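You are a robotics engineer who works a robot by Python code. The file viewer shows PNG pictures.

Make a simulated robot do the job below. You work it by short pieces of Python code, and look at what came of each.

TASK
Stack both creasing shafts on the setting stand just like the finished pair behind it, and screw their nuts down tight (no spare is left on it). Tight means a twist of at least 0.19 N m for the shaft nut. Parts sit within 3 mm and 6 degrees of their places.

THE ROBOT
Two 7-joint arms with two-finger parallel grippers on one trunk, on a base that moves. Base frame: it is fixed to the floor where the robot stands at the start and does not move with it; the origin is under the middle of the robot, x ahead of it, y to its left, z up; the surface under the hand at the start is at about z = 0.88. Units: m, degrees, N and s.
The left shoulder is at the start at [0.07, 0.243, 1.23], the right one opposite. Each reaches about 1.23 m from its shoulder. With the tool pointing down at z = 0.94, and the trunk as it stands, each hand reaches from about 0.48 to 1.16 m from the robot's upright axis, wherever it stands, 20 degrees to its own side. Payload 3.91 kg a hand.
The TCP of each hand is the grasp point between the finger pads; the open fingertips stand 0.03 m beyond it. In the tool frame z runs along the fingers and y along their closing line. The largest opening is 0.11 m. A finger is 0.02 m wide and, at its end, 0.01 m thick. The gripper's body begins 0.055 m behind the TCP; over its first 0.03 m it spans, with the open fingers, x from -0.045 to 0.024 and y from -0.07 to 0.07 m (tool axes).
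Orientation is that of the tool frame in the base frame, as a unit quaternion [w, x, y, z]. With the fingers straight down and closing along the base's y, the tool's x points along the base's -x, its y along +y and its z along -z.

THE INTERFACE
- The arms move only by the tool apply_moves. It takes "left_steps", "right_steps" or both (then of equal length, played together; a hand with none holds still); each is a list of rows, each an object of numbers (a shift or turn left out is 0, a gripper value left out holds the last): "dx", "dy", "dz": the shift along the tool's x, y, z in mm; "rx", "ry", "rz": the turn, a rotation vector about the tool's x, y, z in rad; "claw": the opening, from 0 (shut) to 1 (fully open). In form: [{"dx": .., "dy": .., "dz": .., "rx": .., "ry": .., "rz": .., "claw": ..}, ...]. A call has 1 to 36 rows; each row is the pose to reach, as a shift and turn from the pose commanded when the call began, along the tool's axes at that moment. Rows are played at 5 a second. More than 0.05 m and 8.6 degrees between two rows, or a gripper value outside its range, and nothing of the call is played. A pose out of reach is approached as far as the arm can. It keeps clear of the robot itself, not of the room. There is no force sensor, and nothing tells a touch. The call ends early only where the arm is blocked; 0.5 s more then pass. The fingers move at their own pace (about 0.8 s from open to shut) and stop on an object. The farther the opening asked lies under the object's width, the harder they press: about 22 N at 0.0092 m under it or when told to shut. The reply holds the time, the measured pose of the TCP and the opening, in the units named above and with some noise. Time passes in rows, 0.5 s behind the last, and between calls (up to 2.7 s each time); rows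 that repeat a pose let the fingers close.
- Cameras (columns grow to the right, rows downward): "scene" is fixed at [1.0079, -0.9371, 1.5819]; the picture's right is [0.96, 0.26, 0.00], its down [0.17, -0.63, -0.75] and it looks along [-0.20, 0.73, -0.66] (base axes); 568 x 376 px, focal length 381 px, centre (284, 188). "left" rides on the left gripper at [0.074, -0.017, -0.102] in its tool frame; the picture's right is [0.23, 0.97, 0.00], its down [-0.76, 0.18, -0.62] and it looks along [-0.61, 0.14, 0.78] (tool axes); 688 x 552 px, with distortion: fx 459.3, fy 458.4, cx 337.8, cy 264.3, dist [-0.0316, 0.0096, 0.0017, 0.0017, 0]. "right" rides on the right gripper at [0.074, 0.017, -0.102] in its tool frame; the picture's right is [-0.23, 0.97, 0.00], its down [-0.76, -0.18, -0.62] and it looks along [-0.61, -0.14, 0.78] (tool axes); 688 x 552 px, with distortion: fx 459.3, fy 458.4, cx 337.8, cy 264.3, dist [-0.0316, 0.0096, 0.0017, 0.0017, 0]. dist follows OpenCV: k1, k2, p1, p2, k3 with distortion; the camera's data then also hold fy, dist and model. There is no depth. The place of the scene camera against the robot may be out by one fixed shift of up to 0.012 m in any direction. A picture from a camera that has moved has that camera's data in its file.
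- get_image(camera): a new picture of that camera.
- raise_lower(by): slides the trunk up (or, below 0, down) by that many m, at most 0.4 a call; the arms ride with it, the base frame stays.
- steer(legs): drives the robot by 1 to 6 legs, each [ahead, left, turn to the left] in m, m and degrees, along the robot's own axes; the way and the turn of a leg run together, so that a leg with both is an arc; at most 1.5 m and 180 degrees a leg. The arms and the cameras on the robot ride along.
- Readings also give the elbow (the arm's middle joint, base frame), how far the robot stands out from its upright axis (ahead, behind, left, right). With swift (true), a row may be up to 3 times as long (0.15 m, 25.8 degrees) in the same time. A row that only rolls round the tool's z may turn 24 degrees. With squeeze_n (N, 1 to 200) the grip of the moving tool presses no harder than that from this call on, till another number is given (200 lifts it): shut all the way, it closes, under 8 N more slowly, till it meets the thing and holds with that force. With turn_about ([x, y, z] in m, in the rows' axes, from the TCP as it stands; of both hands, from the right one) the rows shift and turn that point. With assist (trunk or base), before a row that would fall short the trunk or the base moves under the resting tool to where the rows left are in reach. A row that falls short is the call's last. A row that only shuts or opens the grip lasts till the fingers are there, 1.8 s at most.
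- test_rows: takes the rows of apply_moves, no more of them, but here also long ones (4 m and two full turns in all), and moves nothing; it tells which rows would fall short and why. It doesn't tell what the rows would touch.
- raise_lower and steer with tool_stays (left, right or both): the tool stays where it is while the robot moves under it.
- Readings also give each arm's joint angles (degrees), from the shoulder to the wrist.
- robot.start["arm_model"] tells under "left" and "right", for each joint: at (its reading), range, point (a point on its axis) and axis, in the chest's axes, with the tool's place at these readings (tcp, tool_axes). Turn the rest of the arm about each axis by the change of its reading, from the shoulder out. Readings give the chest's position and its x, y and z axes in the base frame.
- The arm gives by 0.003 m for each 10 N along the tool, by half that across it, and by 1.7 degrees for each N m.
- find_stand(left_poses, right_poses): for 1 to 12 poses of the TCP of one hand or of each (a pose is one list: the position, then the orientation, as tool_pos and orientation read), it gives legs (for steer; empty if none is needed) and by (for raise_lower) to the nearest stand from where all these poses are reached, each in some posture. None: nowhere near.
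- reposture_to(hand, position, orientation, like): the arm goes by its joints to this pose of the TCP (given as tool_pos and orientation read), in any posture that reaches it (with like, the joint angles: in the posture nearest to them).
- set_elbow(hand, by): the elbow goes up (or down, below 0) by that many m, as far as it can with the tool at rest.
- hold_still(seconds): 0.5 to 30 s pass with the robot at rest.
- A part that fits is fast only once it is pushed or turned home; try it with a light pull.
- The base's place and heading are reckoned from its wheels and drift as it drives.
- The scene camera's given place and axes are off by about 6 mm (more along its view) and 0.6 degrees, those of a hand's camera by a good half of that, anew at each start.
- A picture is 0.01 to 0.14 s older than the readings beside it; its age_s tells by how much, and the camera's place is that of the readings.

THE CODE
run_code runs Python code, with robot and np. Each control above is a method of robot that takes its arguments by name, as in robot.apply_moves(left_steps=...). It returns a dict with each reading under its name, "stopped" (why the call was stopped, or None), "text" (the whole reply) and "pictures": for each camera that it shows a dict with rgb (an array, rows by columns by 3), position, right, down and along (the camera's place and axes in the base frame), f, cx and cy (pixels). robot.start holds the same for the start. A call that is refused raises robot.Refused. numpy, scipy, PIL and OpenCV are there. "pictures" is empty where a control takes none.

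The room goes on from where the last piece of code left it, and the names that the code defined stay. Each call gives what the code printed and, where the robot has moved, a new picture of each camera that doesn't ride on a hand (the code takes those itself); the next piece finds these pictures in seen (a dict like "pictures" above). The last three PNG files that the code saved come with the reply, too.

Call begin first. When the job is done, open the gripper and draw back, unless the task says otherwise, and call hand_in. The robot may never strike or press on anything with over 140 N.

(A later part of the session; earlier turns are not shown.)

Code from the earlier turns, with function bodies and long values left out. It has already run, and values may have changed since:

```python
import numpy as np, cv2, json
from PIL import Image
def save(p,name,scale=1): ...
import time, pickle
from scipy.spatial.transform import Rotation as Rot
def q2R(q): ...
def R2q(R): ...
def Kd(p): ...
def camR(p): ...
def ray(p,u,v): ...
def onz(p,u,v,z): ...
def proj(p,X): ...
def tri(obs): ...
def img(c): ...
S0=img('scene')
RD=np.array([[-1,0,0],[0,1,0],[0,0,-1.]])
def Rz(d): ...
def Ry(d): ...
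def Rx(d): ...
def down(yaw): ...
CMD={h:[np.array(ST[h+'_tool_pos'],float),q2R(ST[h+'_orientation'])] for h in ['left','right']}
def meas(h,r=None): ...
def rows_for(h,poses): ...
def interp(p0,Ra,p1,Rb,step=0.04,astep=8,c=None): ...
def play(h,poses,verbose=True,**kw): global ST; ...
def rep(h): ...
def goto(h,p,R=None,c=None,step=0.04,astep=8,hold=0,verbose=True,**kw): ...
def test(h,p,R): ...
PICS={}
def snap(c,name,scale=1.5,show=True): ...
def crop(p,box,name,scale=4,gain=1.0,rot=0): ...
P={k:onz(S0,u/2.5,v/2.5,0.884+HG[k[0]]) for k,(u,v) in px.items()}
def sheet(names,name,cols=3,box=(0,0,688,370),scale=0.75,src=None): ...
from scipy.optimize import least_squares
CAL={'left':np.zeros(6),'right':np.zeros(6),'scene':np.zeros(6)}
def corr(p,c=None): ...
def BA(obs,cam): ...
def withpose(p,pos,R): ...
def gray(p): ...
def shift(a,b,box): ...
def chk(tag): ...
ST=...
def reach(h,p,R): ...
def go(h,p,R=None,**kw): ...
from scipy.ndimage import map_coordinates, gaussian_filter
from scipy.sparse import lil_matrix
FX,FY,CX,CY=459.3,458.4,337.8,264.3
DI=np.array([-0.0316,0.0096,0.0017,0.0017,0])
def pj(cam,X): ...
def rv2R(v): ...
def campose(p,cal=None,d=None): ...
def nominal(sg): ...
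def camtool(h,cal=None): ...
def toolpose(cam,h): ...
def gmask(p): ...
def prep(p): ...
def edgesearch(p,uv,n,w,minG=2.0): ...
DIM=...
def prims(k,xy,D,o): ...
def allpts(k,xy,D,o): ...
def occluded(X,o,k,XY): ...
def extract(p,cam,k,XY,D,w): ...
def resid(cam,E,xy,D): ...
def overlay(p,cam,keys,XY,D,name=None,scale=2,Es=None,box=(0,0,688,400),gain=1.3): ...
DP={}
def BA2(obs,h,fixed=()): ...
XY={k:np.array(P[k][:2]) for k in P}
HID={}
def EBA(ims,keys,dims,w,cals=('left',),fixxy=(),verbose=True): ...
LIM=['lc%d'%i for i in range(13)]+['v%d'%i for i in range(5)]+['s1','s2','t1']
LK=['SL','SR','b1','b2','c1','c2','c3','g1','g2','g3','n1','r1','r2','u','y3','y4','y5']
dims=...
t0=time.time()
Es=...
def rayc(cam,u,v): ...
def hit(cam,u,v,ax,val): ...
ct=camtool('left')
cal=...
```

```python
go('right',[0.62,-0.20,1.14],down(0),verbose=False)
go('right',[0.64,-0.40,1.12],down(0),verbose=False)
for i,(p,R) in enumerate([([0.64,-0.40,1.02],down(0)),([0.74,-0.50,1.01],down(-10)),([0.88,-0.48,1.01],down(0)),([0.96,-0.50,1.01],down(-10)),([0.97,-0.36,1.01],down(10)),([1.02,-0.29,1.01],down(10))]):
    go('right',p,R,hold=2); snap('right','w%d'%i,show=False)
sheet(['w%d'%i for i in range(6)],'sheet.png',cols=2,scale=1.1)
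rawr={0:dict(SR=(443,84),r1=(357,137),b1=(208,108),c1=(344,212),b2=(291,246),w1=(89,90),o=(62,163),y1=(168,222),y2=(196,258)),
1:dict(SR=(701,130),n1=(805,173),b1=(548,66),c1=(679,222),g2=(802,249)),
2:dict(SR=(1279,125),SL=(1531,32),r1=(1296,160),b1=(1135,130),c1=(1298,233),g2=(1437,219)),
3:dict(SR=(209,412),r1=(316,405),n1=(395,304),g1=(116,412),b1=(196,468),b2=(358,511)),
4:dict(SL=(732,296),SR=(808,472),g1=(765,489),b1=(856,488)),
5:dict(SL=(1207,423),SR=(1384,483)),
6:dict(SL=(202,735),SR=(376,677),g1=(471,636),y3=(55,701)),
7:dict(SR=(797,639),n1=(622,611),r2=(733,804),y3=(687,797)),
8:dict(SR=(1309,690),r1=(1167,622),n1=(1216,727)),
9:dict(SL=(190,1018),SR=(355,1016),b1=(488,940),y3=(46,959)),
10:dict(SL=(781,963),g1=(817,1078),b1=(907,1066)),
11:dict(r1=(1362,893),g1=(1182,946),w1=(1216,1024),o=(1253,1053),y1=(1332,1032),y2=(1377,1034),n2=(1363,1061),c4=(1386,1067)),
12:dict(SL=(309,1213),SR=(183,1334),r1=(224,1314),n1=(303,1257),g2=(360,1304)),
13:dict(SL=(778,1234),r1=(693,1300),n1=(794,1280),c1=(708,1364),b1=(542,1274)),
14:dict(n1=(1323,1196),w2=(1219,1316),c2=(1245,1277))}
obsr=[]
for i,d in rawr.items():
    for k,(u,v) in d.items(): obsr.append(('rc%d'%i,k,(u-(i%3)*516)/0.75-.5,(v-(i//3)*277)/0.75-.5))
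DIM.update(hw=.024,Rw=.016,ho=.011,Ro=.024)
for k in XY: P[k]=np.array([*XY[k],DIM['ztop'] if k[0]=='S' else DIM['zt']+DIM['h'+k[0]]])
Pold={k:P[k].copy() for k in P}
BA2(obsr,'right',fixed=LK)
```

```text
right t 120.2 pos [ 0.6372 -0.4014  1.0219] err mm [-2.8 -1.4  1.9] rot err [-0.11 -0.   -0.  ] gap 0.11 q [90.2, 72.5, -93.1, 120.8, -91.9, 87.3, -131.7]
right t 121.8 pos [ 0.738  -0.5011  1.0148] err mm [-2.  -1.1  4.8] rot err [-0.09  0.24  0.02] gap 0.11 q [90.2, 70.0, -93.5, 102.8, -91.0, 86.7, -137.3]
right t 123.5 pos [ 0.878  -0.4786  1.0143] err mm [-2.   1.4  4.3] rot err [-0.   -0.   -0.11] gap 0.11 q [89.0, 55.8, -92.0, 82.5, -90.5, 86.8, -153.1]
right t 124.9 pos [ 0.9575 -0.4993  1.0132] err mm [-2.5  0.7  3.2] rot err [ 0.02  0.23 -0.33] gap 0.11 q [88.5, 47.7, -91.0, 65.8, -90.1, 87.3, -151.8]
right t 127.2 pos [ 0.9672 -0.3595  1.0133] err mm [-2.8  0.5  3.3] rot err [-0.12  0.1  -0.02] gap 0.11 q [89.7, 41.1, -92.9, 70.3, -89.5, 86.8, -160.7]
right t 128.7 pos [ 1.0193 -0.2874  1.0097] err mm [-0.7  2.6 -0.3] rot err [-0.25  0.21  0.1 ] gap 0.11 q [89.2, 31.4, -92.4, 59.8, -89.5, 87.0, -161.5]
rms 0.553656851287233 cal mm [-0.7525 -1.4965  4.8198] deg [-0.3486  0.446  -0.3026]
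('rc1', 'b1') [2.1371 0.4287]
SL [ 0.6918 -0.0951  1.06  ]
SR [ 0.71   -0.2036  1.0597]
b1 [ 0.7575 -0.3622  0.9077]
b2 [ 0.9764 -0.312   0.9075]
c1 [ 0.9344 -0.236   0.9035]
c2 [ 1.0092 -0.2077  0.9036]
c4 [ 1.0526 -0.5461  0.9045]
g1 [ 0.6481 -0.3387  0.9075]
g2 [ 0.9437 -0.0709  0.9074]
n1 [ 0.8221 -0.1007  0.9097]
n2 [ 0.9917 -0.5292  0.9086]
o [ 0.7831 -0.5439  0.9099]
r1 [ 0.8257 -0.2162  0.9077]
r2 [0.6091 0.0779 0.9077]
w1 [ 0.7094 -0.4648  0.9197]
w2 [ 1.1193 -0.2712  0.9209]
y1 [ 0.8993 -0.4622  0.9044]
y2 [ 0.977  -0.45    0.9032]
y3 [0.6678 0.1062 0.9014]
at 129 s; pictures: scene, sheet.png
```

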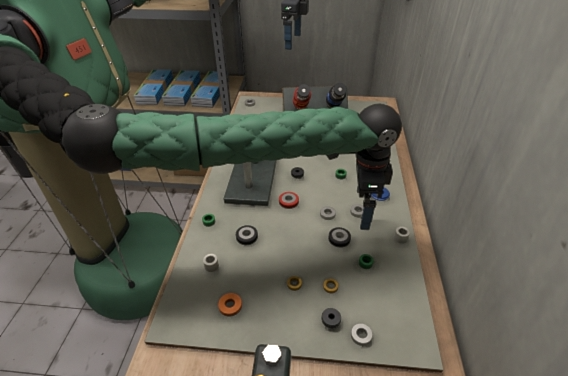

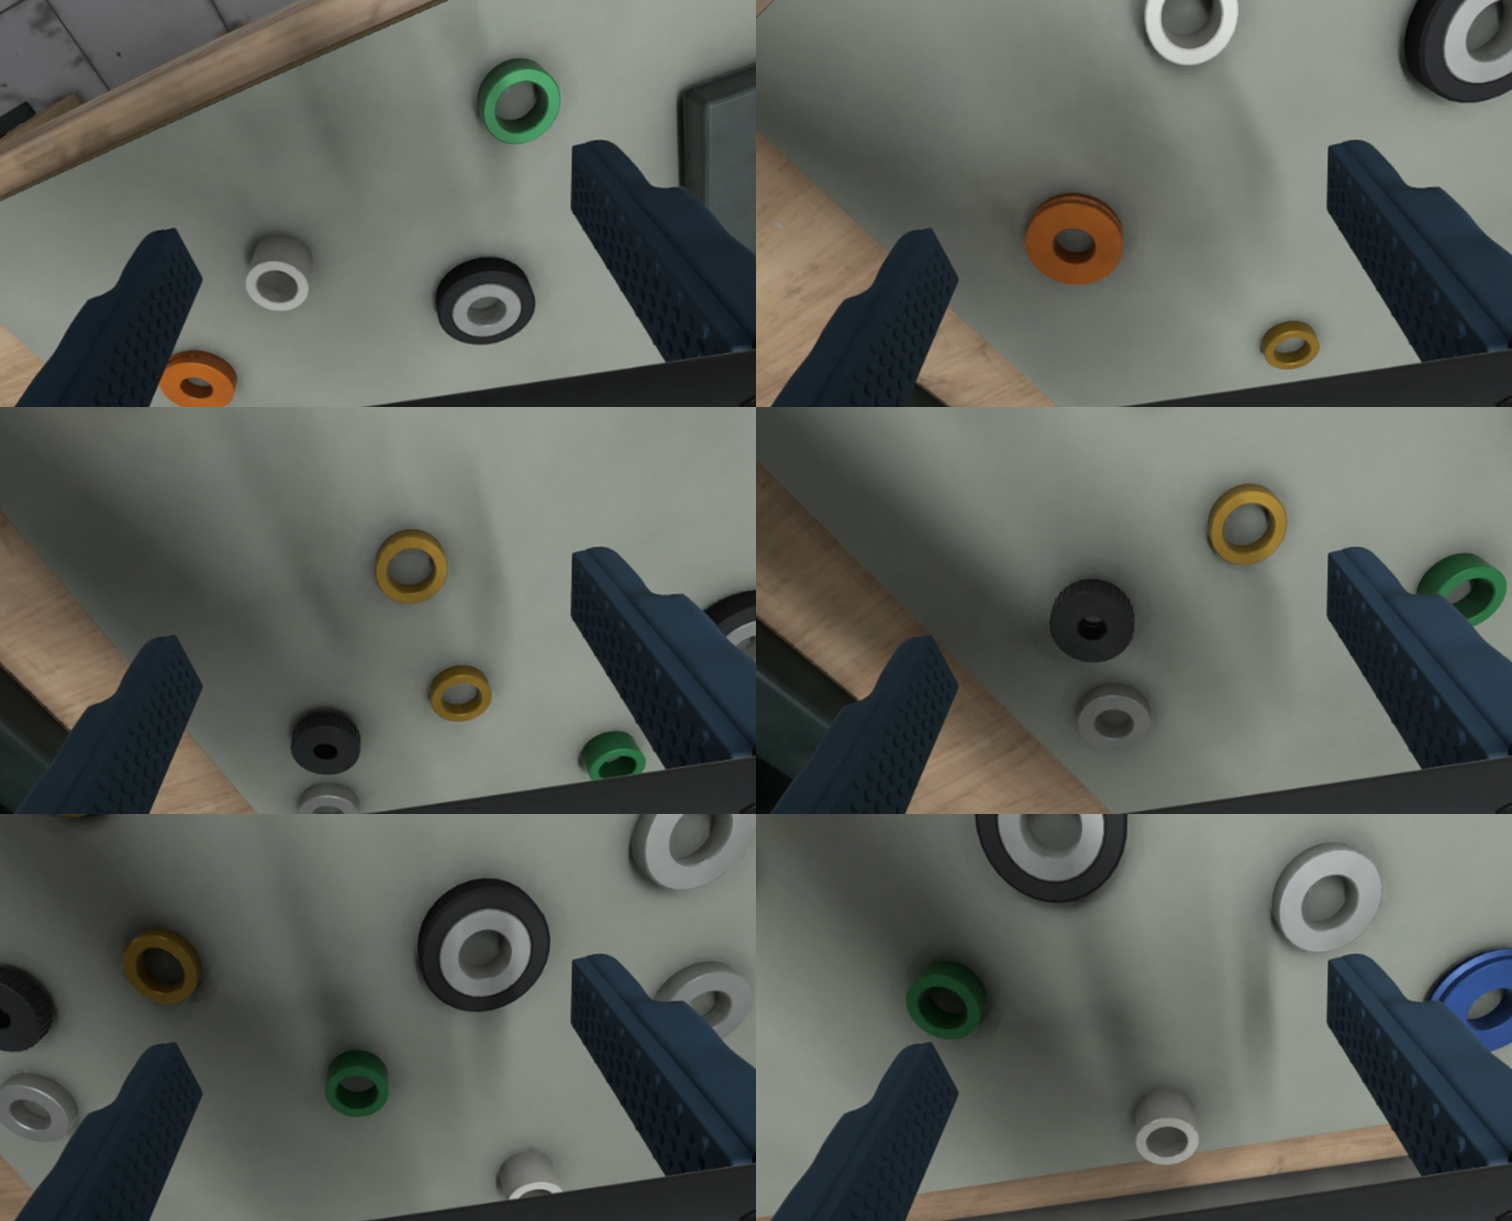

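```python
raww={0:dict(g1=(520,106),w1=(276,286),b1=(486,310),o=(196,387)),1:dict(o=(1074,246),y1=(1291,350)),2:dict(y1=(411,572),y2=(461,698),n2=(325,751)),3:dict(y2=(1247,528),n2=(1092,627),c4=(1113,723)),4:dict(y2=(160,968),g4=(357,1093),b2=(485,951),c4=(29,1113)),5:dict(g4=(944,1003),w2=(1167,1141),c2=(1329,902))}
obsr2=list(obsr)
for i,d in raww.items():
    for k,(u,v) in d.items(): obsr2.append(('w%d'%i,k,(u-(i%2)*756)/1.1-.5,(v-(i//2)*407)/1.1-.5))
for k in LK: P[k]=Pold[k]
import io,contextlib
with contextlib.redirect_stdout(io.StringIO()): BA2(obsr2,'right',fixed=LK)
for k in ['w1','w2','o','y1','y2','n2','c4','g4']: XY[k]=P[k][:2].copy(); print(k,P[k])
XY['y5']=hit(campose(PICS['v4'],None,DP['v4']),441/1.1-.5,(1134-814)/1.1-.5,2,0.9015)[:2]
RIM=['rc%d'%i for i in range(15)]+['w%d'%i for i in range(6)]
AK=sorted(XY.keys())
dims2=dims+['hw','Rw','ho','Ro']
for w in (3,2): Es=EBA(LIM+RIM,AK,dims2,w,cals=('left','right'))
own=[k for k in AK if k[0] in 'gywcrbn']
for k in own: DIM['h'+k]=DIM['h'+k[0]]
hn2=DIM['hn2']
```

```text
w1 [ 0.7095 -0.4659  0.918 ]
w2 [ 1.1204 -0.2723  0.9202]
o [ 0.785  -0.5485  0.9059]
y1 [ 0.9023 -0.4651  0.901 ]
y2 [ 0.9796 -0.4518  0.9003]
n2 [ 0.994  -0.5304  0.9079]
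c4 [ 1.0556 -0.547   0.903 ]
g4 [ 1.0435 -0.3688  0.9114]
n 11239 med 0.1782985332935706 rms 0.8460259284341951 pose sd [0.6756 0.5998 0.5555 0.0419 0.0418 0.0539]
left [-4.3598  2.0384  3.1839] [-0.3909 -0.1906 -0.0276] cam in tool [  69.5217  -20.4303 -100.7842]
right [-0.3927 -1.6571  5.5213] [-0.121   0.3563 -0.3271] cam in tool [ 71.9944  16.1271 -96.6521]
{'zt': 892.72, 'Rg': 15.93, 'hg': 14.61, 'Ry': 15.97, 'hy': 8.52, 'Rc': 19.95, 'hc': 10.86, 'Rr': 26.4, 'hr': 14.92, 'Rb': 26.28, 'hb': 14.71, 'Ru': 23.89, 'hu': 10.88, 'Rn': 18.81, 'hn': 16.85, 'hn2': 12.77, 'rb': 10.57, 'rn': 6.56, 'hub': 18.55, 'Rs': 9.96, 'Rt': 4.95, 'ztop': 1060.11, 'zpl': 914.13, 'hw': 24.69, 'Rw': 15.9, 'ho': 10.39, 'Ro': 23.85}
n 11884 med 0.1579700878460543 rms 0.3732659307671331 pose sd [0.6893 0.6324 0.5616 0.0379 0.0449 0.0457]
left [-4.2999  2.0807  3.1339] [-0.3892 -0.2067 -0.0062] cam in tool [  69.5336  -20.3716 -100.8497]
right [-0.3398 -1.6433  5.6081] [-0.0977  0.3299 -0.3009] cam in tool [ 71.9191  16.1637 -96.5929]
{'zt': 892.66, 'Rg': 15.92, 'hg': 14.74, 'Ry': 15.94, 'hy': 8.68, 'Rc': 19.93, 'hc': 11.0, 'Rr': 26.4, 'hr': 14.91, 'Rb': 26.26, 'hb': 14.79, 'Ru': 23.86, 'hu': 10.99, 'Rn': 18.81, 'hn': 16.84, 'hn2': 12.88, 'rb': 10.58, 'rn': 6.57, 'hub': 18.63, 'Rs': 9.96, 'Rt': 4.96, 'ztop': 1060.14, 'zpl': 914.01, 'hw': 25.07, 'Rw': 15.9, 'ho': 10.95, 'Ro': 23.74}
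at 129 s; pictures: none, as the robot has not moved
```

```python
DIM['kn']=0.0125
def prims(k,xy,D,o):
    out=[]; a0=np.arctan2(xy[1]-o[1],xy[0]-o[0])
    def arc(tag,r,z,c,half,n):
        a=a0+c+np.radians(np.linspace(-half,half,n)); ca,sa=np.cos(a),np.sin(a)
        out.append((tag,np.stack([xy[0]+r*ca,xy[1]+r*sa,np.full(n,z)],1),np.stack([-sa,ca,0*a],1)))
    def sil(tag,r,z0,z1,n):
        d=np.hypot(xy[0]-o[0],xy[1]-o[1]); b=np.arccos(min(0.99,r/d))
        for s in(-1,1):
            a=a0+np.pi+s*b
            out.append((tag,np.stack([np.full(n,xy[0]+r*np.cos(a)),np.full(n,xy[1]+r*np.sin(a)),np.linspace(z0,z1,n)],1),np.tile([0,0,1.],(n,1))))
    t=k[0]
    if t=='S':
        zb=D.get('zb'+k,D['zpl'])
        arc('top',D['Rt'],D['ztop'],0,170,18)
        if zb+0.008<D['zcone']-0.004: sil('sil',D['Rs'],zb+0.008,D['zcone']-0.004,20)
    else:
        z0=D.get('z0_'+k,D['zt']); zt=z0+D.get('h'+k,D['h'+t]); R=D.get('R'+k,D['R'+t])
        arc('to',R,zt,0,70 if t not in 'uo' else 50,15)
        if t=='n': arc('bo',R,zt-D['kn'],np.pi,60,11)
        elif t!='u': arc('bo',R,z0,np.pi,60,11)
        arc('ti',D['rn'] if t=='n' else D['rb'],zt,0,170,18)
        if t in 'rb': arc('hub',D['hub'],zt,0,172,24)
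    return out
XY['n2']=P['n2'][:2].copy()
dims3=['zt','Rg','Ry','Rc','Rr','Rb','Ru','hu','Rn','kn','rb','rn','hub','Rs','Rt','ztop','Rw','ho','Ro']+['h'+k for k in own]
for w in (2.5,2): Es=EBA(LIM+RIM,AK,dims3,w,cals=('left','right'))
for k in AK: print(k,XY[k],end='; ')
ct=camtool('right')
for (u,v,y) in [(174,228,-1),(202,279,-1),(572,147,1),(571,209,1)]: print(hit(ct,(u+.5)/1.1-.5,(v+.5)/1.1-.5,1,y*0.055)*1000)
for i,n in enumerate(['w0','w3']): overlay(PICS[n],campose(PICS[n],None,DP[n]),AK,XY,DIM,'o%d.png'%i,2.2,Es[n])
```

```text
n 11744 med 0.15592290866654007 rms 0.3606234978333614 pose sd [0.6807 0.6339 0.5349 0.0409 0.0459 0.0455]
left [-4.3092  2.1015  3.0898] [-0.3953 -0.2056 -0.0016] cam in tool [  69.5425  -20.3832 -100.8971]
right [-0.3351 -1.6224  5.5654] [-0.1031  0.3256 -0.2942] cam in tool [ 71.928   16.1707 -96.6393]
{'zt': 892.71, 'Rg': 15.92, 'Ry': 15.94, 'Rc': 19.92, 'Rr': 26.4, 'Rb': 26.3, 'Ru': 23.86, 'hu': 11.05, 'Rn': 18.79, 'kn': 12.61, 'rb': 10.58, 'rn': 6.52, 'hub': 18.62, 'Rs': 9.97, 'Rt': 4.96, 'ztop': 1060.18, 'Rw': 15.93, 'ho': 10.92, 'Ro': 23.77, 'hb1': 14.77, 'hb2': 14.66, 'hc1': 11.01, 'hc2': 11.07, 'hc3': 11.0, 'hc4': 11.1, 'hg1': 14.71, 'hg2': 14.73, 'hg3': 14.88, 'hg4': 14.68, 'hn1': 16.92, 'hn2': 16.91, 'hr1': 14.96, 'hr2': 14.88, 'hw1': 24.92, 'hw2': 26.01, 'hy1': 8.74, 'hy2': 8.74, 'hy3': 8.7, 'hy4': 8.81, 'hy5': 8.8}
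n 11726 med 0.1563626204194146 rms 0.31751768130372937 pose sd [0.6805 0.6326 0.54   0.042  0.0461 0.0453]
left [-4.3079  2.1163  3.0825] [-0.3942 -0.206  -0.0006] cam in tool [  69.5359  -20.3803 -100.912 ]
right [-0.3349 -1.6142  5.5602] [-0.103   0.3254 -0.2931] cam in tool [ 71.9249  16.1701 -96.6484]
{'zt': 892.73, 'Rg': 15.92, 'Ry': 15.94, 'Rc': 19.92, 'Rr': 26.4, 'Rb': 26.29, 'Ru': 23.88, 'hu': 11.02, 'Rn': 18.79, 'kn': 12.6, 'rb': 10.58, 'rn': 6.52, 'hub': 18.62, 'Rs': 9.97, 'Rt': 4.96, 'ztop': 1060.2, 'Rw': 15.93, 'ho': 10.93, 'Ro': 23.76, 'hb1': 14.78, 'hb2': 14.68, 'hc1': 11.02, 'hc2': 11.07, 'hc3': 11.02, 'hc4': 11.11, 'hg1': 14.69, 'hg2': 14.72, 'hg3': 14.86, 'hg4': 14.6, 'hn1': 16.92, 'hn2': 16.91, 'hr1': 14.96, 'hr2': 14.87, 'hw1': 24.93, 'hw2': 25.94, 'hy1': 8.71, 'hy2': 8.74, 'hy3': 8.69, 'hy4': 8.8, 'hy5': 8.8}
SL [ 0.6924 -0.0953]; SR [ 0.7102 -0.204 ]; b1 [ 0.758  -0.3625]; b2 [ 0.9773 -0.3127]; c1 [ 0.9352 -0.2364]; c2 [ 1.01   -0.2081]; c3 [0.5512 0.2687]; c4 [ 1.0551 -0.5469]; g1 [ 0.6482 -0.3391]; g2 [ 0.9444 -0.0712]; g3 [ 1.0024 -0.031 ]; g4 [ 1.0414 -0.3672]; n1 [ 0.8223 -0.1009]; n2 [ 0.9934 -0.5306]; o [ 0.7868 -0.5502]; r1 [ 0.826  -0.2164]; r2 [0.6093 0.078 ]; u [ 1.06   -0.1254]; w1 [ 0.709  -0.4656]; w2 [ 1.1202 -0.2723]; y1 [ 0.9025 -0.4657]; y2 [ 0.9796 -0.4525]; y3 [0.6681 0.1065]; y4 [0.5917 0.169 ]; y5 [1.0609 0.103 ]; [ 10.9802 -55.      25.6986]
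[ -7.8578 -55.      25.832 ]
[10.1996 55.     26.8621]
[-8.2851 55.     26.6962]
at 129 s; pictures: o0.png, o1.png
```

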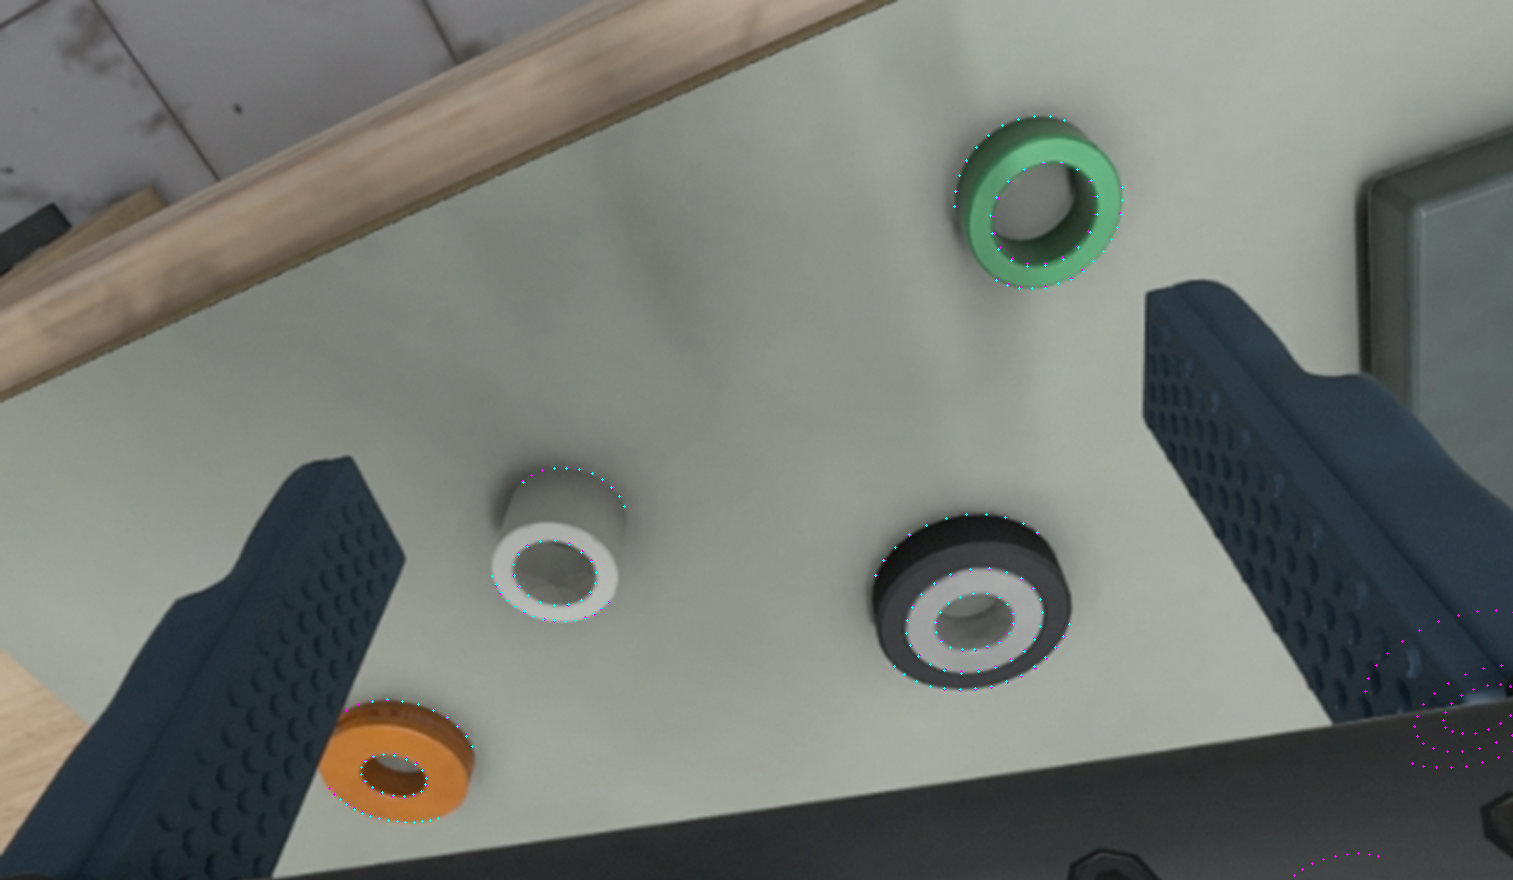

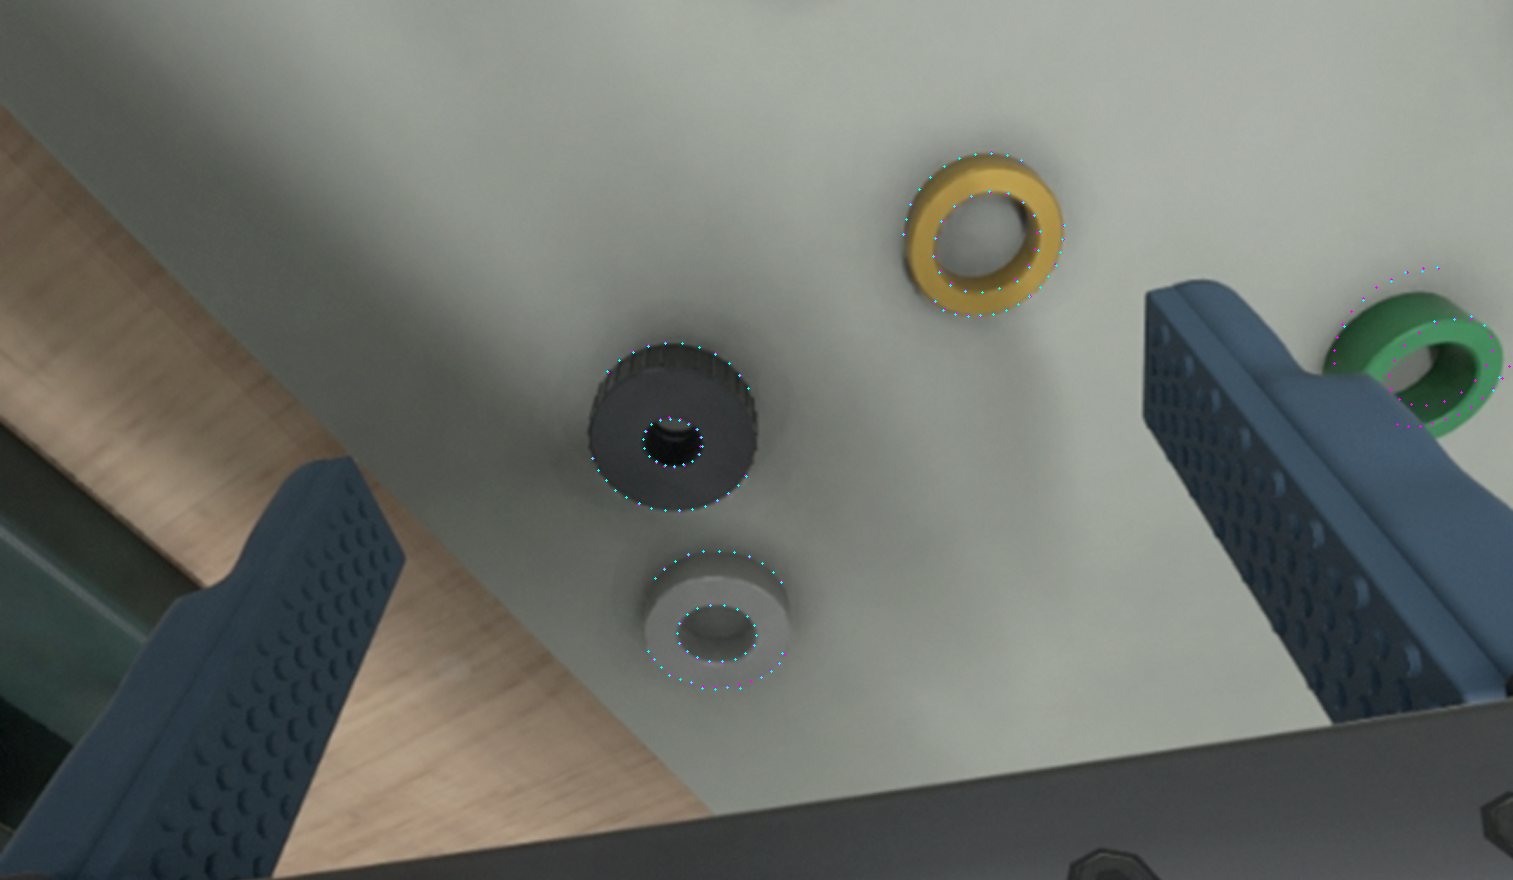

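```python
go('right',[1.0,-0.30,1.14],verbose=False); go('right',[0.68,-0.52,1.14],down(0))
TH=dict(c=.012,g=.016,y=.010,w=.026,r=.016,b=.016,o=.012,u=.012,n=.018)
RAD=dict(c=.020,g=.016,y=.016,w=.016,r=.0265,b=.0265,o=.024,u=.024,n=.019)
SEQ={'SL':'cwbyugbycn','SR':'cgyryogrycn'}
# model axis from hand-picked points in f1,f2,f3
c1_,c2_,c3_=[campose(PICS[n]) for n in('f1','f2','f3')]
def modelpts(x,s):
    ax=rv2R([x[3],x[4],0])@np.array([0,0,1.]); return x[:3],ax
def stackedges(x,s,o):
    b,ax=modelpts(x,s); z=0; X=[];T=[]
    v=o-b; side=np.cross(ax,v); side/=np.linalg.norm(side); near=np.cross(side,ax)
    for t in SEQ[s]:
        z0,z1=(z,z+TH[t]) if t!='n' else (z+0.005,z+TH[t]); z+=TH[t]
        for zz in (z0,z1):
            for a in np.radians(np.linspace(-90,90,13)):
                X.append(b+ax*zz+RAD[t]*(np.cos(a)*near+np.sin(a)*side))
    return np.array(X)
# silhouette end points (left,right) of parts' mid-heights, in 1.5x pictures
mo={'SR':[('f1',0.006,(409,90)),('f1',0.046,(398,180)),('f1',0.100,(381,309)),('f1',0.124,(373,367)),('f1',0.1415,(368,407)),('f2',0.006,(358,252)),('f2',0.046,(347,335)),('f2',0.070,(341,387))],
    'SL':[('f1',0.006,(658,133)),('f1',0.046,(653,217)),('f1',0.100,(642,343)),('f1',0.124,(637,399)),('f1',0.1415,(632,440)),('f2',0.006,(588,284)),('f2',0.046,(581,363)),('f2',0.070,(577,414)),('f2',0.100,(569,479))]}
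MOD={}
for s in mo:
    f=lambda x: np.concatenate([pj(campose(PICS[n]),modelpts(x,s)[0]+modelpts(x,s)[1]*z)-(np.array(uv)/1.5-.5) for n,z,uv in mo[s]])
    r=least_squares(f,[0.8,0.2,0.97,0.8,0.2]); MOD[s]=r.x; print(s,r.x,modelpts(r.x,s)[1],np.abs(r.fun).max(),'top',modelpts(r.x,s)[0]+modelpts(r.x,s)[1]*0.148)
p=PICS['f1'];sc=4
im=cv2.resize((255*(p['rgb']/255.)**(1/1.4)).astype(np.uint8),None,fx=sc,fy=sc,interpolation=cv2.INTER_CUBIC)
for s in mo:
    for u,v in pj(c1_,stackedges(MOD[s],s,c1_[0])): cv2.circle(im,(int((u+.5)*sc),int((v+.5)*sc)),2,(255,0,255),-1)
Image.fromarray(im[20*sc:320*sc,190*sc:500*sc]).rotate(180).save('z1.png')
```

```text
right t 133.2 pos [ 0.6778 -0.518   1.14  ] err mm [-2.2  2.   0. ] rot err [-0.11 -0.11  0.  ] gap 0.11 q [98.7, 76.1, -89.4, 109.3, -85.5, 97.5, -146.5]
SR [0.7575 0.1973 0.9639 0.7469 0.2543] [ 0.2287 -0.6718  0.7045] 1.7583245344366674 top [0.7913 0.0978 1.0681]
SL [0.8612 0.2302 0.9628 0.7233 0.2354] [ 0.2133 -0.6555  0.7244] 1.1977048598651265 top [0.8928 0.1332 1.07  ]
at 133 s; pictures: scene, z1.png
```

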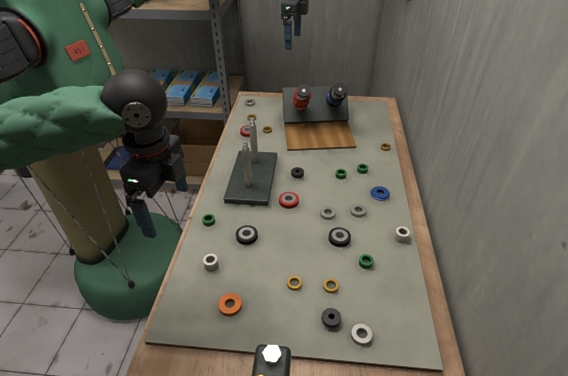

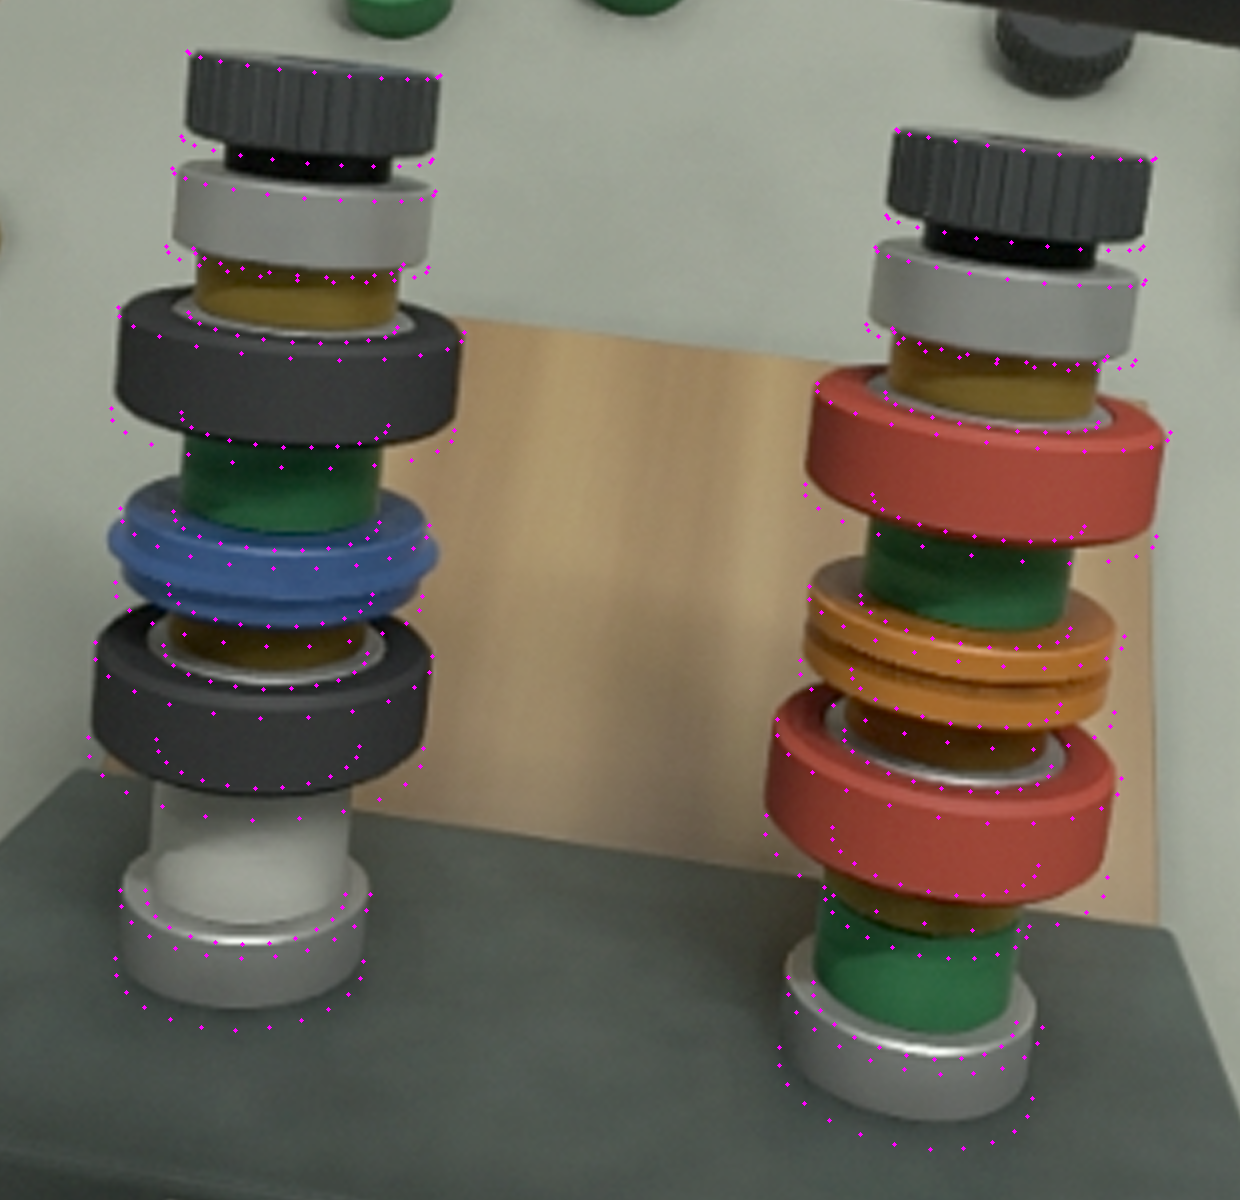

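```python
ONTAB=[k for k in AK if k[0]!='S' and k not in('g4','w2')]
def rob(r,s=0.5): return np.sign(r)*np.sqrt(np.log1p((r/s)**2))*0.6
def localize(p,keys=None,ws=(5,3,2),sig=0.0012,starts=True,D=None,XYl=None):
    D=D or DIM; XYl=XYl or XY
    keys=keys if keys is not None else ['SL','SR']+ONTAB
    best=None
    # coarse search on gradient score
    prep(p)
    if '_G' not in p:
        gx=np.linalg.norm(np.gradient(p['_g'],axis=1),axis=2); gy=np.linalg.norm(np.gradient(p['_g'],axis=0),axis=2)
        p['_G']=np.minimum(np.hypot(gx,gy),10)
    G=gaussian_filter(p['_G'],1.0)*(p['_m']==0)
    cam=campose(p); X=np.concatenate([allpts(k,XYl[k],D,cam[0])[0] for k in keys])
    X=X[((X-cam[0])@cam[1][:,2])>0.05]; uv=pj(cam,X); Xc=(X-cam[0])@cam[1]
    ok=(uv[:,0]>8)&(uv[:,0]<680)&(uv[:,1]>8)&(uv[:,1]<420)&(np.abs(Xc[:,:2]).max(1)<Xc[:,2]); X=X[ok]; uv=uv[ok]
    X=X[p['_m'][uv[:,1].astype(int),uv[:,0].astype(int)]==0]
    if len(X)<10: print('too few points'); return cam,None
    g=np.arange(-3,3.01,0.6)/1000; dd=np.array([[a,b,c] for a in g for b in g for c in g])
    uv=pj(cam,X[None]-dd[:,None,:]); sc=map_coordinates(G,[uv[...,1],uv[...,0]],order=1).mean(1)*(1-0.01*(dd**2).sum(1)/sig**2)
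    d=np.zeros(6); d[:3]=dd[sc.argmax()]
    for w in ws[1:]:
        cam=campose(p,None,d); Es=[E for E in (extract(p,cam,k,XYl,D,w) for k in keys) if E]
        if not Es: print('no edges'); return campose(p),None
        def f(d,raw=False):
            cam=campose(p,None,d); r=np.concatenate([resid(cam,E,XYl[E['k']],D) for E in Es])
            return r if raw else np.concatenate([rob(r),d/np.array([sig]*3+[.0012]*3)])
        s=least_squares(f,d,x_scale=0.001); d=s.x
    r=f(d,True); cov=np.linalg.inv(s.jac.T@s.jac)
    info=dict(d=d,Es=Es,med=float(np.median(np.abs(r))),n=len(r),sd=np.sqrt(np.diag(cov))[:3],keys=[E['k'] for E in Es])
    return campose(p,None,d),info
CNT=[0]
def look(h,keys=None,show=None,held=None,quiet=False):
    CNT[0]+=1; p=snap(h,'p%d'%CNT[0],show=False); prep(p)
    hp=None
    if held is not None:
        hp=fit_held(p,held); p['_m']=p['_m']|heldmask(p,held,hp)
    cam,info=localize(p,keys)
    pos,R=toolpose(cam,h)
    if info and not quiet: print(' loc: true-cmd',np.round((pos-CMD[h][0])*1000,2),'d',np.round(info['d'][:3]*1000,1),'sd',np.round(info['sd']*1000,2),'med %.2f n %d'%(info['med'],info['n']),info['keys'],'rot',np.round(np.degrees(Rot.from_matrix(R@CMD[h][1].T).as_rotvec()),2))
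    if show:
        im=overlay(p,cam,info['keys'] if info else [],XY,DIM,None,2,info['Es'] if info else None,box=(0,0,688,552))
        if held is not None:
            ch=heldcam(h); X,_=allpts(held,hp[:2],dict(DIM,**{'z0_'+held:hp[2]}),ch[0])
            for u,v in pj(ch,X): cv2.circle(im,(int(round(u*2+.5)),int(round(v*2+.5))),1,(255,255,0),-1)
        Image.fromarray(im[:760]).save(show)
    return dict(p=p,cam=cam,info=info,pos=pos,R=R,hp=hp)
def heldcam(h):
    t,R=camtool(h); return RD@t,RD@R
HELD={}
def heldmask(p,k,hp):
    ch=heldcam(p['cam']); a=np.linspace(0,2*np.pi,40); m=np.zeros((552,688),np.uint8); t=k[0]; R=RAD[t]+0.001+(0.003 if t=='u' else 0)
    X=np.concatenate([np.stack([hp[0]+R*np.cos(a),hp[1]+R*np.sin(a),np.full(40,z)],1) for z in(hp[2]-.001,hp[2]+TH[t])])
    cv2.fillConvexPoly(m,cv2.convexHull(pj(ch,X).astype(np.int32)),1); return m
def fit_held(p,k,verbose=True):
    """centre of held ring in the upright tool frame (x ahead, y left, z up of its underside)"""
    h=p['cam']; ch=heldcam(h); x0=HELD[h].copy(); prep(p)
    gx=np.linalg.norm(np.gradient(p['_g'],axis=1),axis=2); gy=np.linalg.norm(np.gradient(p['_g'],axis=0),axis=2)
    p['_G']=np.minimum(np.hypot(gx,gy),10); G=gaussian_filter(p['_G'],1.0)*(p['_m']==0)
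    Dd=lambda x: dict(DIM,**{'z0_'+k:x[2]})
    X,_=allpts(k,x0[:2],Dd(x0),ch[0]); g=np.arange(-2.4,2.41,0.4)/1000
    dd=np.array([[a,b,c] for a in g for b in g[3:-3] for c in g]); uv=pj(ch,X[None]+dd[:,None,:])
    sc=map_coordinates(G,[uv[...,1],uv[...,0]],order=1).mean(1)*(1-0.01*(dd**2).sum(1)/0.001**2); x=x0+dd[sc.argmax()]
    for w in (3,2):
        E=extract(p,ch,k,{k:x[:2]},Dd(x),w)
        if E is None: print('held: no edges'); return x0
        s=least_squares(lambda x: np.concatenate([rob(resid(ch,E,x[:2],Dd(x))),(x-x0)/0.002]),x,x_scale=0.001); x=s.x
    r=resid(ch,E,x[:2],Dd(x)); p['heldmed']=float(np.median(np.abs(r)))
    if verbose: print(' held',k,np.round(x*1000,2),'med %.2f n %d'%(p['heldmed'],len(r)),'change',np.round((x-x0)*1000,2))
    HELD[h]=x; return x
ZG=0.9215; ZS=1.125
def opening(k): return (2*RAD[k[0]]+0.018+(0.005 if k[0]=='u' else 0))/0.11
h='left';k='c3'
go(h,[*XY[k],ZS+0.02],down(0),c=opening(k),verbose=False)
go(h,[*XY[k],0.955],hold=2)
L=look(h,show='o0.png')
```

```text
STOPPED stopped in row 4 (left hand): the arm was blocked; the commanded pose is now the measured one
time: 134.3
left_tool_pos: [0.6524, 0.2564, 1.1642]
left_orientation: [0.005, 0.002, 1.0, 0.003]
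left_finger_gap: 0.0582
left_joint angles: [115.5, 57.2, -106.2, 120.5, 103.5, -87.6, 60.9]
left_elbow: [0.3669, 0.6775, 1.3712]
right_tool_pos: [0.6782, -0.5178, 1.1397]
right_orientation: [0.001, 0.0, 1.0, -0.001]
right_finger_gap: 0.11
right_joint angles: [98.8, 76.0, -89.3, 109.3, -85.4, 97.7, -146.4]
right_elbow: [0.2368, -0.7584, 1.2653]
left joints allow a turn about the tool's z of: [230.0, -110.0]
trunk travel left (down, up): [-0.683, 0.257]
robot x, y, heading: [-0.0009, 0.0018, 0.3]
stands out: [0.735, 0.27, 0.762, 0.844]
chest position: [0.0106, -0.0022, 1.2378]
chest axes: [[1.0, 0.0001, -0.0084], [-0.0001, 1.0, 0.0024], [0.0084, -0.0024, 1.0]]
stopped in row 4 (left hand): the arm was blocked; the commanded pose is now the measured one
STOPPED stopped in row 3 (left hand): the arm was blocked; the commanded pose is now the measured one
time: 136.0
left_tool_pos: [0.6512, 0.2489, 1.1382]
left_orientation: [0.002, 0.002, 1.0, 0.006]
left_finger_gap: 0.0582
left_joint angles: [113.4, 56.5, -106.5, 121.2, 101.6, -86.4, 62.3]
left_elbow: [0.3762, 0.6752, 1.3605]
right_tool_pos: [0.6775, -0.5202, 1.1381]
right_orientation: [0.0, 0.0, 1.0, -0.001]
right_finger_gap: 0.11
right_joint angles: [98.7, 76.1, -89.3, 109.2, -85.4, 97.6, -146.6]
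right_elbow: [0.2332, -0.7587, 1.2662]
left joints allow a turn about the tool's z of: [230.0, -110.0]
trunk travel left (down, up): [-0.683, 0.257]
robot x, y, heading: [-0.0009, 0.0019, 0.3]
stands out: [0.736, 0.27, 0.76, 0.842]
chest position: [0.0098, -0.0015, 1.2367]
chest axes: [[1.0, -0.0008, -0.0082], [0.0008, 1.0, 0.001], [0.0081, -0.001, 1.0]]
stopped in row 3 (left hand): the arm was blocked; the commanded pose is now the measured one
 loc: true-cmd [-2.25  0.08 -0.11] d [ 0.   0.9 -0.2] sd [0.57 0.57 1.08] med 0.38 n 27 ['y3'] rot [-0.06 -0.05 -0.12]
at 136 s; pictures: scene, o0.png
```

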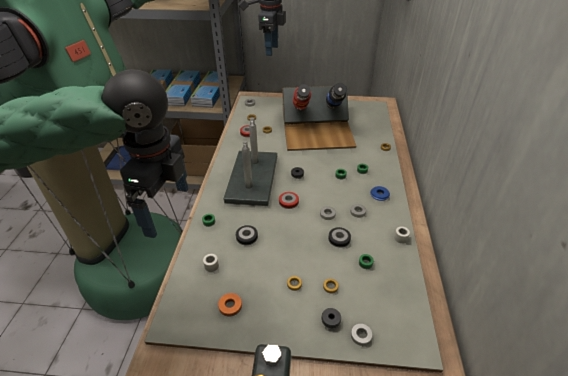

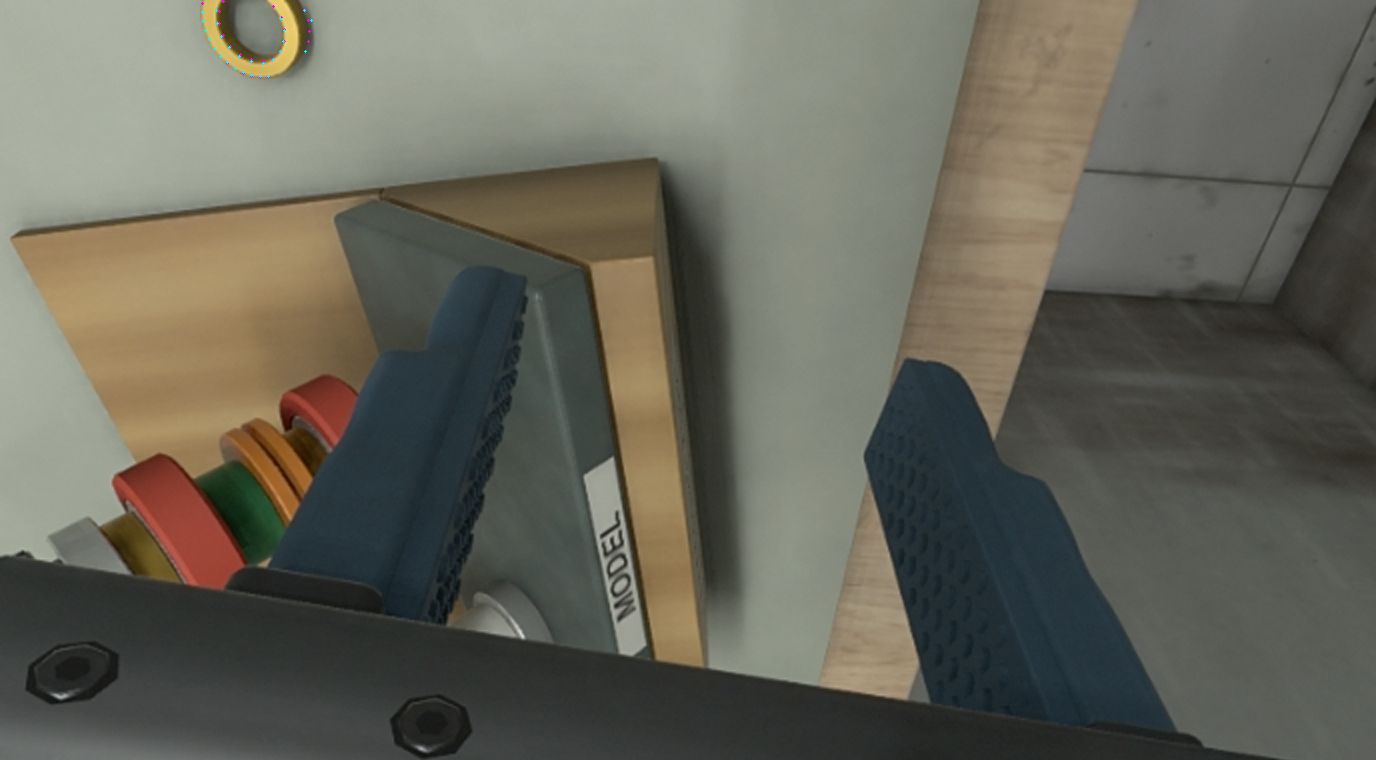

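```python
class Stop(Exception): pass
def play(h,poses,verbose=True,**kw):
    global ST
    for i in range(0,len(poses),36):
        ch=poses[i:i+36]
        r=robot.apply_moves(**{h+'_steps':rows_for(h,ch)},**kw)
        ST=r
        CMD[h]=[np.array(ch[-1][0],float),ch[-1][1]]
        if r['stopped']:
            print(r['text']); CMD[h]=list(meas(h)); raise Stop(r['stopped'])
    if verbose: rep(h)
    return r
def rep(h):
    p,R=meas(h)
    print(h,'t',ST['time'],'pos',p,'err',np.round((p-CMD[h][0])*1000,1),'gap',ST[h+'_finger_gap'],'q',ST[h+'_joint angles'],'elbow',ST[h+'_elbow'],'out',ST['stands out'])
go('left',[0.67,0.12,1.17],down(0),c=1.0,step=0.02)
# right camera looks to the left
R=Rz(20)@Rx(60)@RD
go('right',[0.62,-0.45,1.25],down(20))
go('right',[0.62,-0.42,1.27],R,hold=2)
snap('right','room1')
```

```text
left t 138.5 pos [0.6694 0.1174 1.1713] err [-0.6 -2.6  1.3] gap 0.1101 q [113.0, 42.7, -102.9, 116.3, 106.2, -85.1, 70.8] elbow [0.4617, 0.5837, 1.3954] out [0.735, 0.27, 0.666, 0.844]
right t 140.4 pos [ 0.6192 -0.4473  1.2482] err [-0.8  2.7 -1.8] gap 0.11 q [107.6, 74.1, -85.8, 116.7, -76.5, 106.1, -155.3] elbow [0.2439, -0.7536, 1.2939] out [0.724, 0.27, 0.666, 0.84]
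right t 143.5 pos [ 0.6153 -0.4175  1.2694] err [-4.7  2.5 -0.6] gap 0.11 q [94.3, 78.1, -80.0, 105.7, -26.9, 89.6, -164.6] elbow [0.2133, -0.7642, 1.2518] out [0.734, 0.27, 0.665, 0.849]
at 144 s; pictures: scene, room1.png
```

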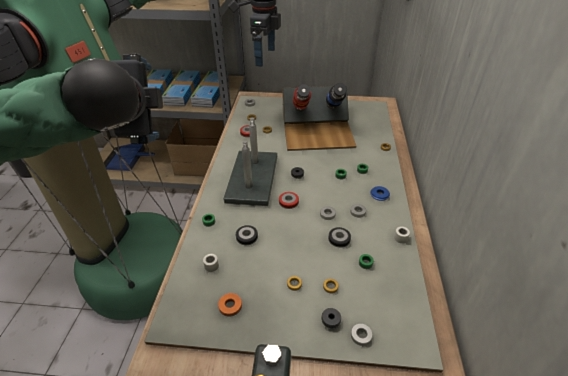

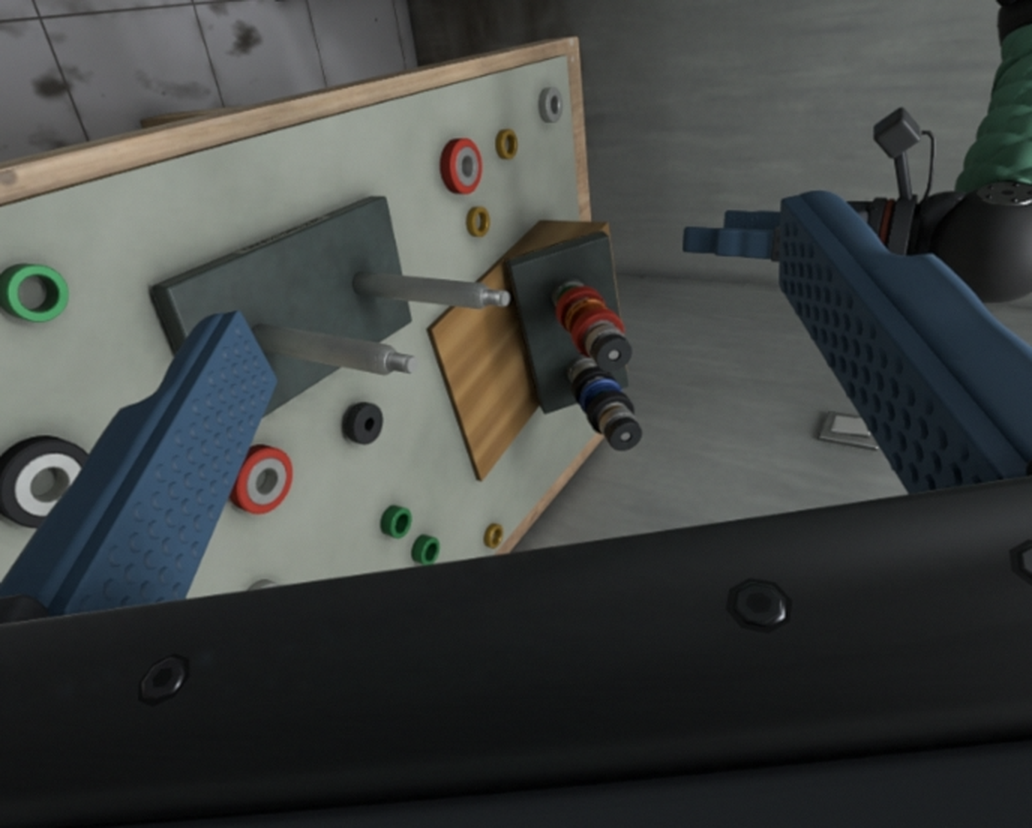

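```python
R=Rz(58)@Rx(80)@RD
for R in [Rz(58)@Rx(80)@RD, Rz(58)@Rx(70)@RD@Rz(10), Rz(50)@Rx(65)@RD]:
    if reach('right',[0.60,-0.40,1.27],R):
        goto('right',[0.60,-0.40,1.27],R,hold=2); snap('right','room2'); break
```

```text
right hand would fall short: row 3 (row 3: joint 6, 7 at its end (1 is at the shoulder); short by 0.001 m and 3.0 degrees; another posture of the arm reaches the last pose; with assist the robot looks for a place from which the rows are in reach)
right t 145.4 pos [ 0.5962 -0.3955  1.2689] err [-3.8  4.5 -1.1] gap 0.11 q [100.3, 68.2, -91.4, 101.4, -13.9, 114.8, -171.6] elbow [0.3016, -0.7317, 1.2749] out [0.809, 0.27, 0.665, 0.816]
at 145 s; pictures: scene, room2.png
```

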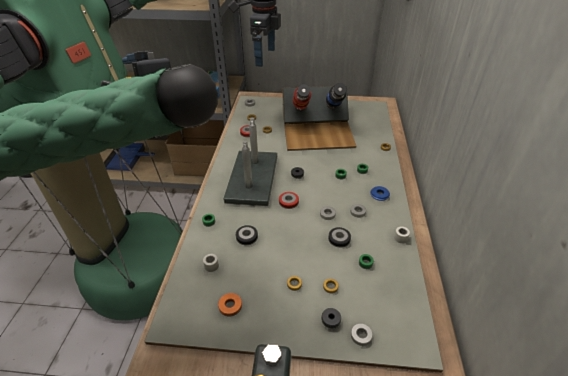

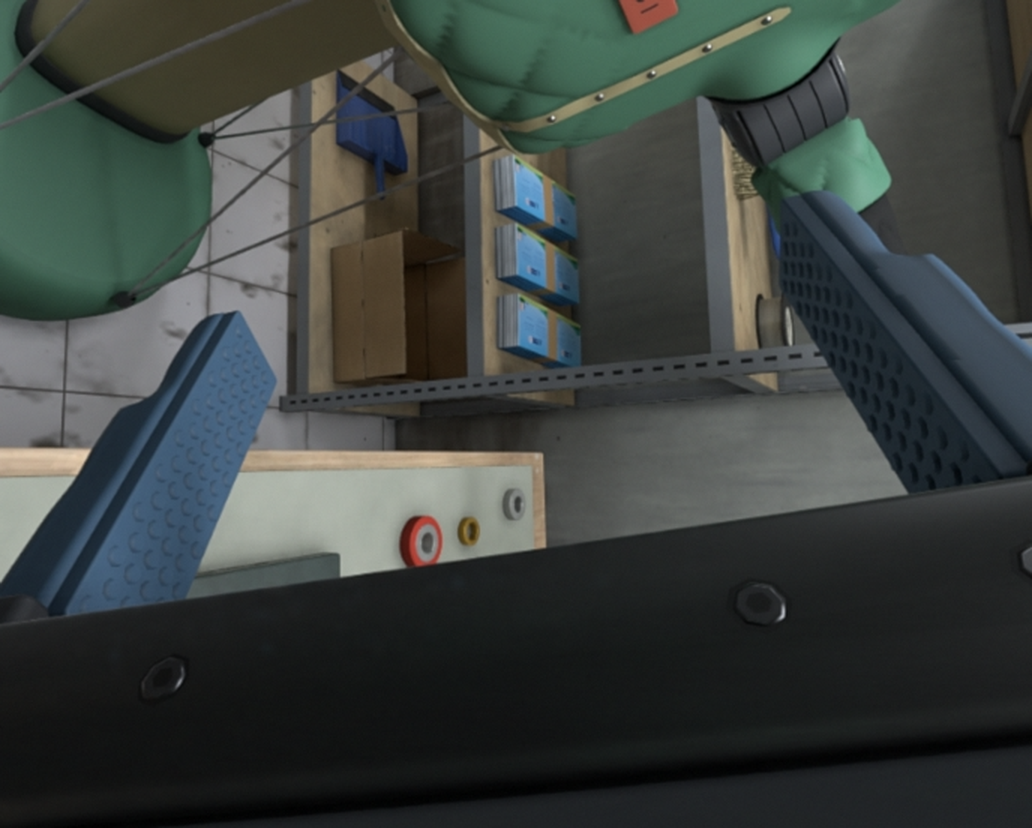

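```python
cm=campose(PICS['room2'])
foot=hit(cm,281/1.5,404/1.5,2,0.0);print('post foot',foot)
for uv in [(735,365),(820,357),(1030,335),(480,388)]:
    r=rayc(cm,uv[0]/1.5,uv[1]/1.5); t=((foot[:2]-cm[0][:2])@r[:2])/(r[:2]@r[:2]); print(cm[0]+r*t)
print('scene post',[tri([(corr(PICS['room2']),u/1.5,v/1.5),(S0,a/2.5,b/2.5)]) for u,v,a,b in [(476,378,556,290)]])
print('low shelf front',hit(cm,300/1.5,395/1.5,2,0.08),hit(cm,300/1.5,100/1.5,2,0.08))
print('left wall',hit(cm,396/1.5,430/1.5,2,0.0))
c0=campose(PICS['p1']); print('far wall/floor',hit(c0,1050/2,292/2,2,0),hit(c0,1275/2,302/2,2,0))
print('table far edge',onz(S0,988/2.5,245/2.5,0.888),onz(S0,1160/2.5,935/2.5,0.888))
```

```text
post foot [0.2733 0.6595 0.    ]
[0.2772 0.6607 1.0941]
[0.2764 0.6604 1.2274]
[0.2713 0.6589 1.5038]
[0.2779 0.6609 0.5837]
scene post [(array([0.2844, 0.5656, 0.6267]), [0.006486341852966393, 0.006486341852966271])]
low shelf front [0.2599 0.6439 0.08  ] [-0.479   0.5125  0.08  ]
left wall [0.2509 1.1128 0.    ]
far wall/floor [ 1.0189  0.891  -0.    ] [0.9584 1.2238 0.    ]
table far edge [1.068  0.4435 0.888 ] [ 1.2392 -0.5706  0.888 ]
at 145 s; pictures: none, as the robot has not moved
```

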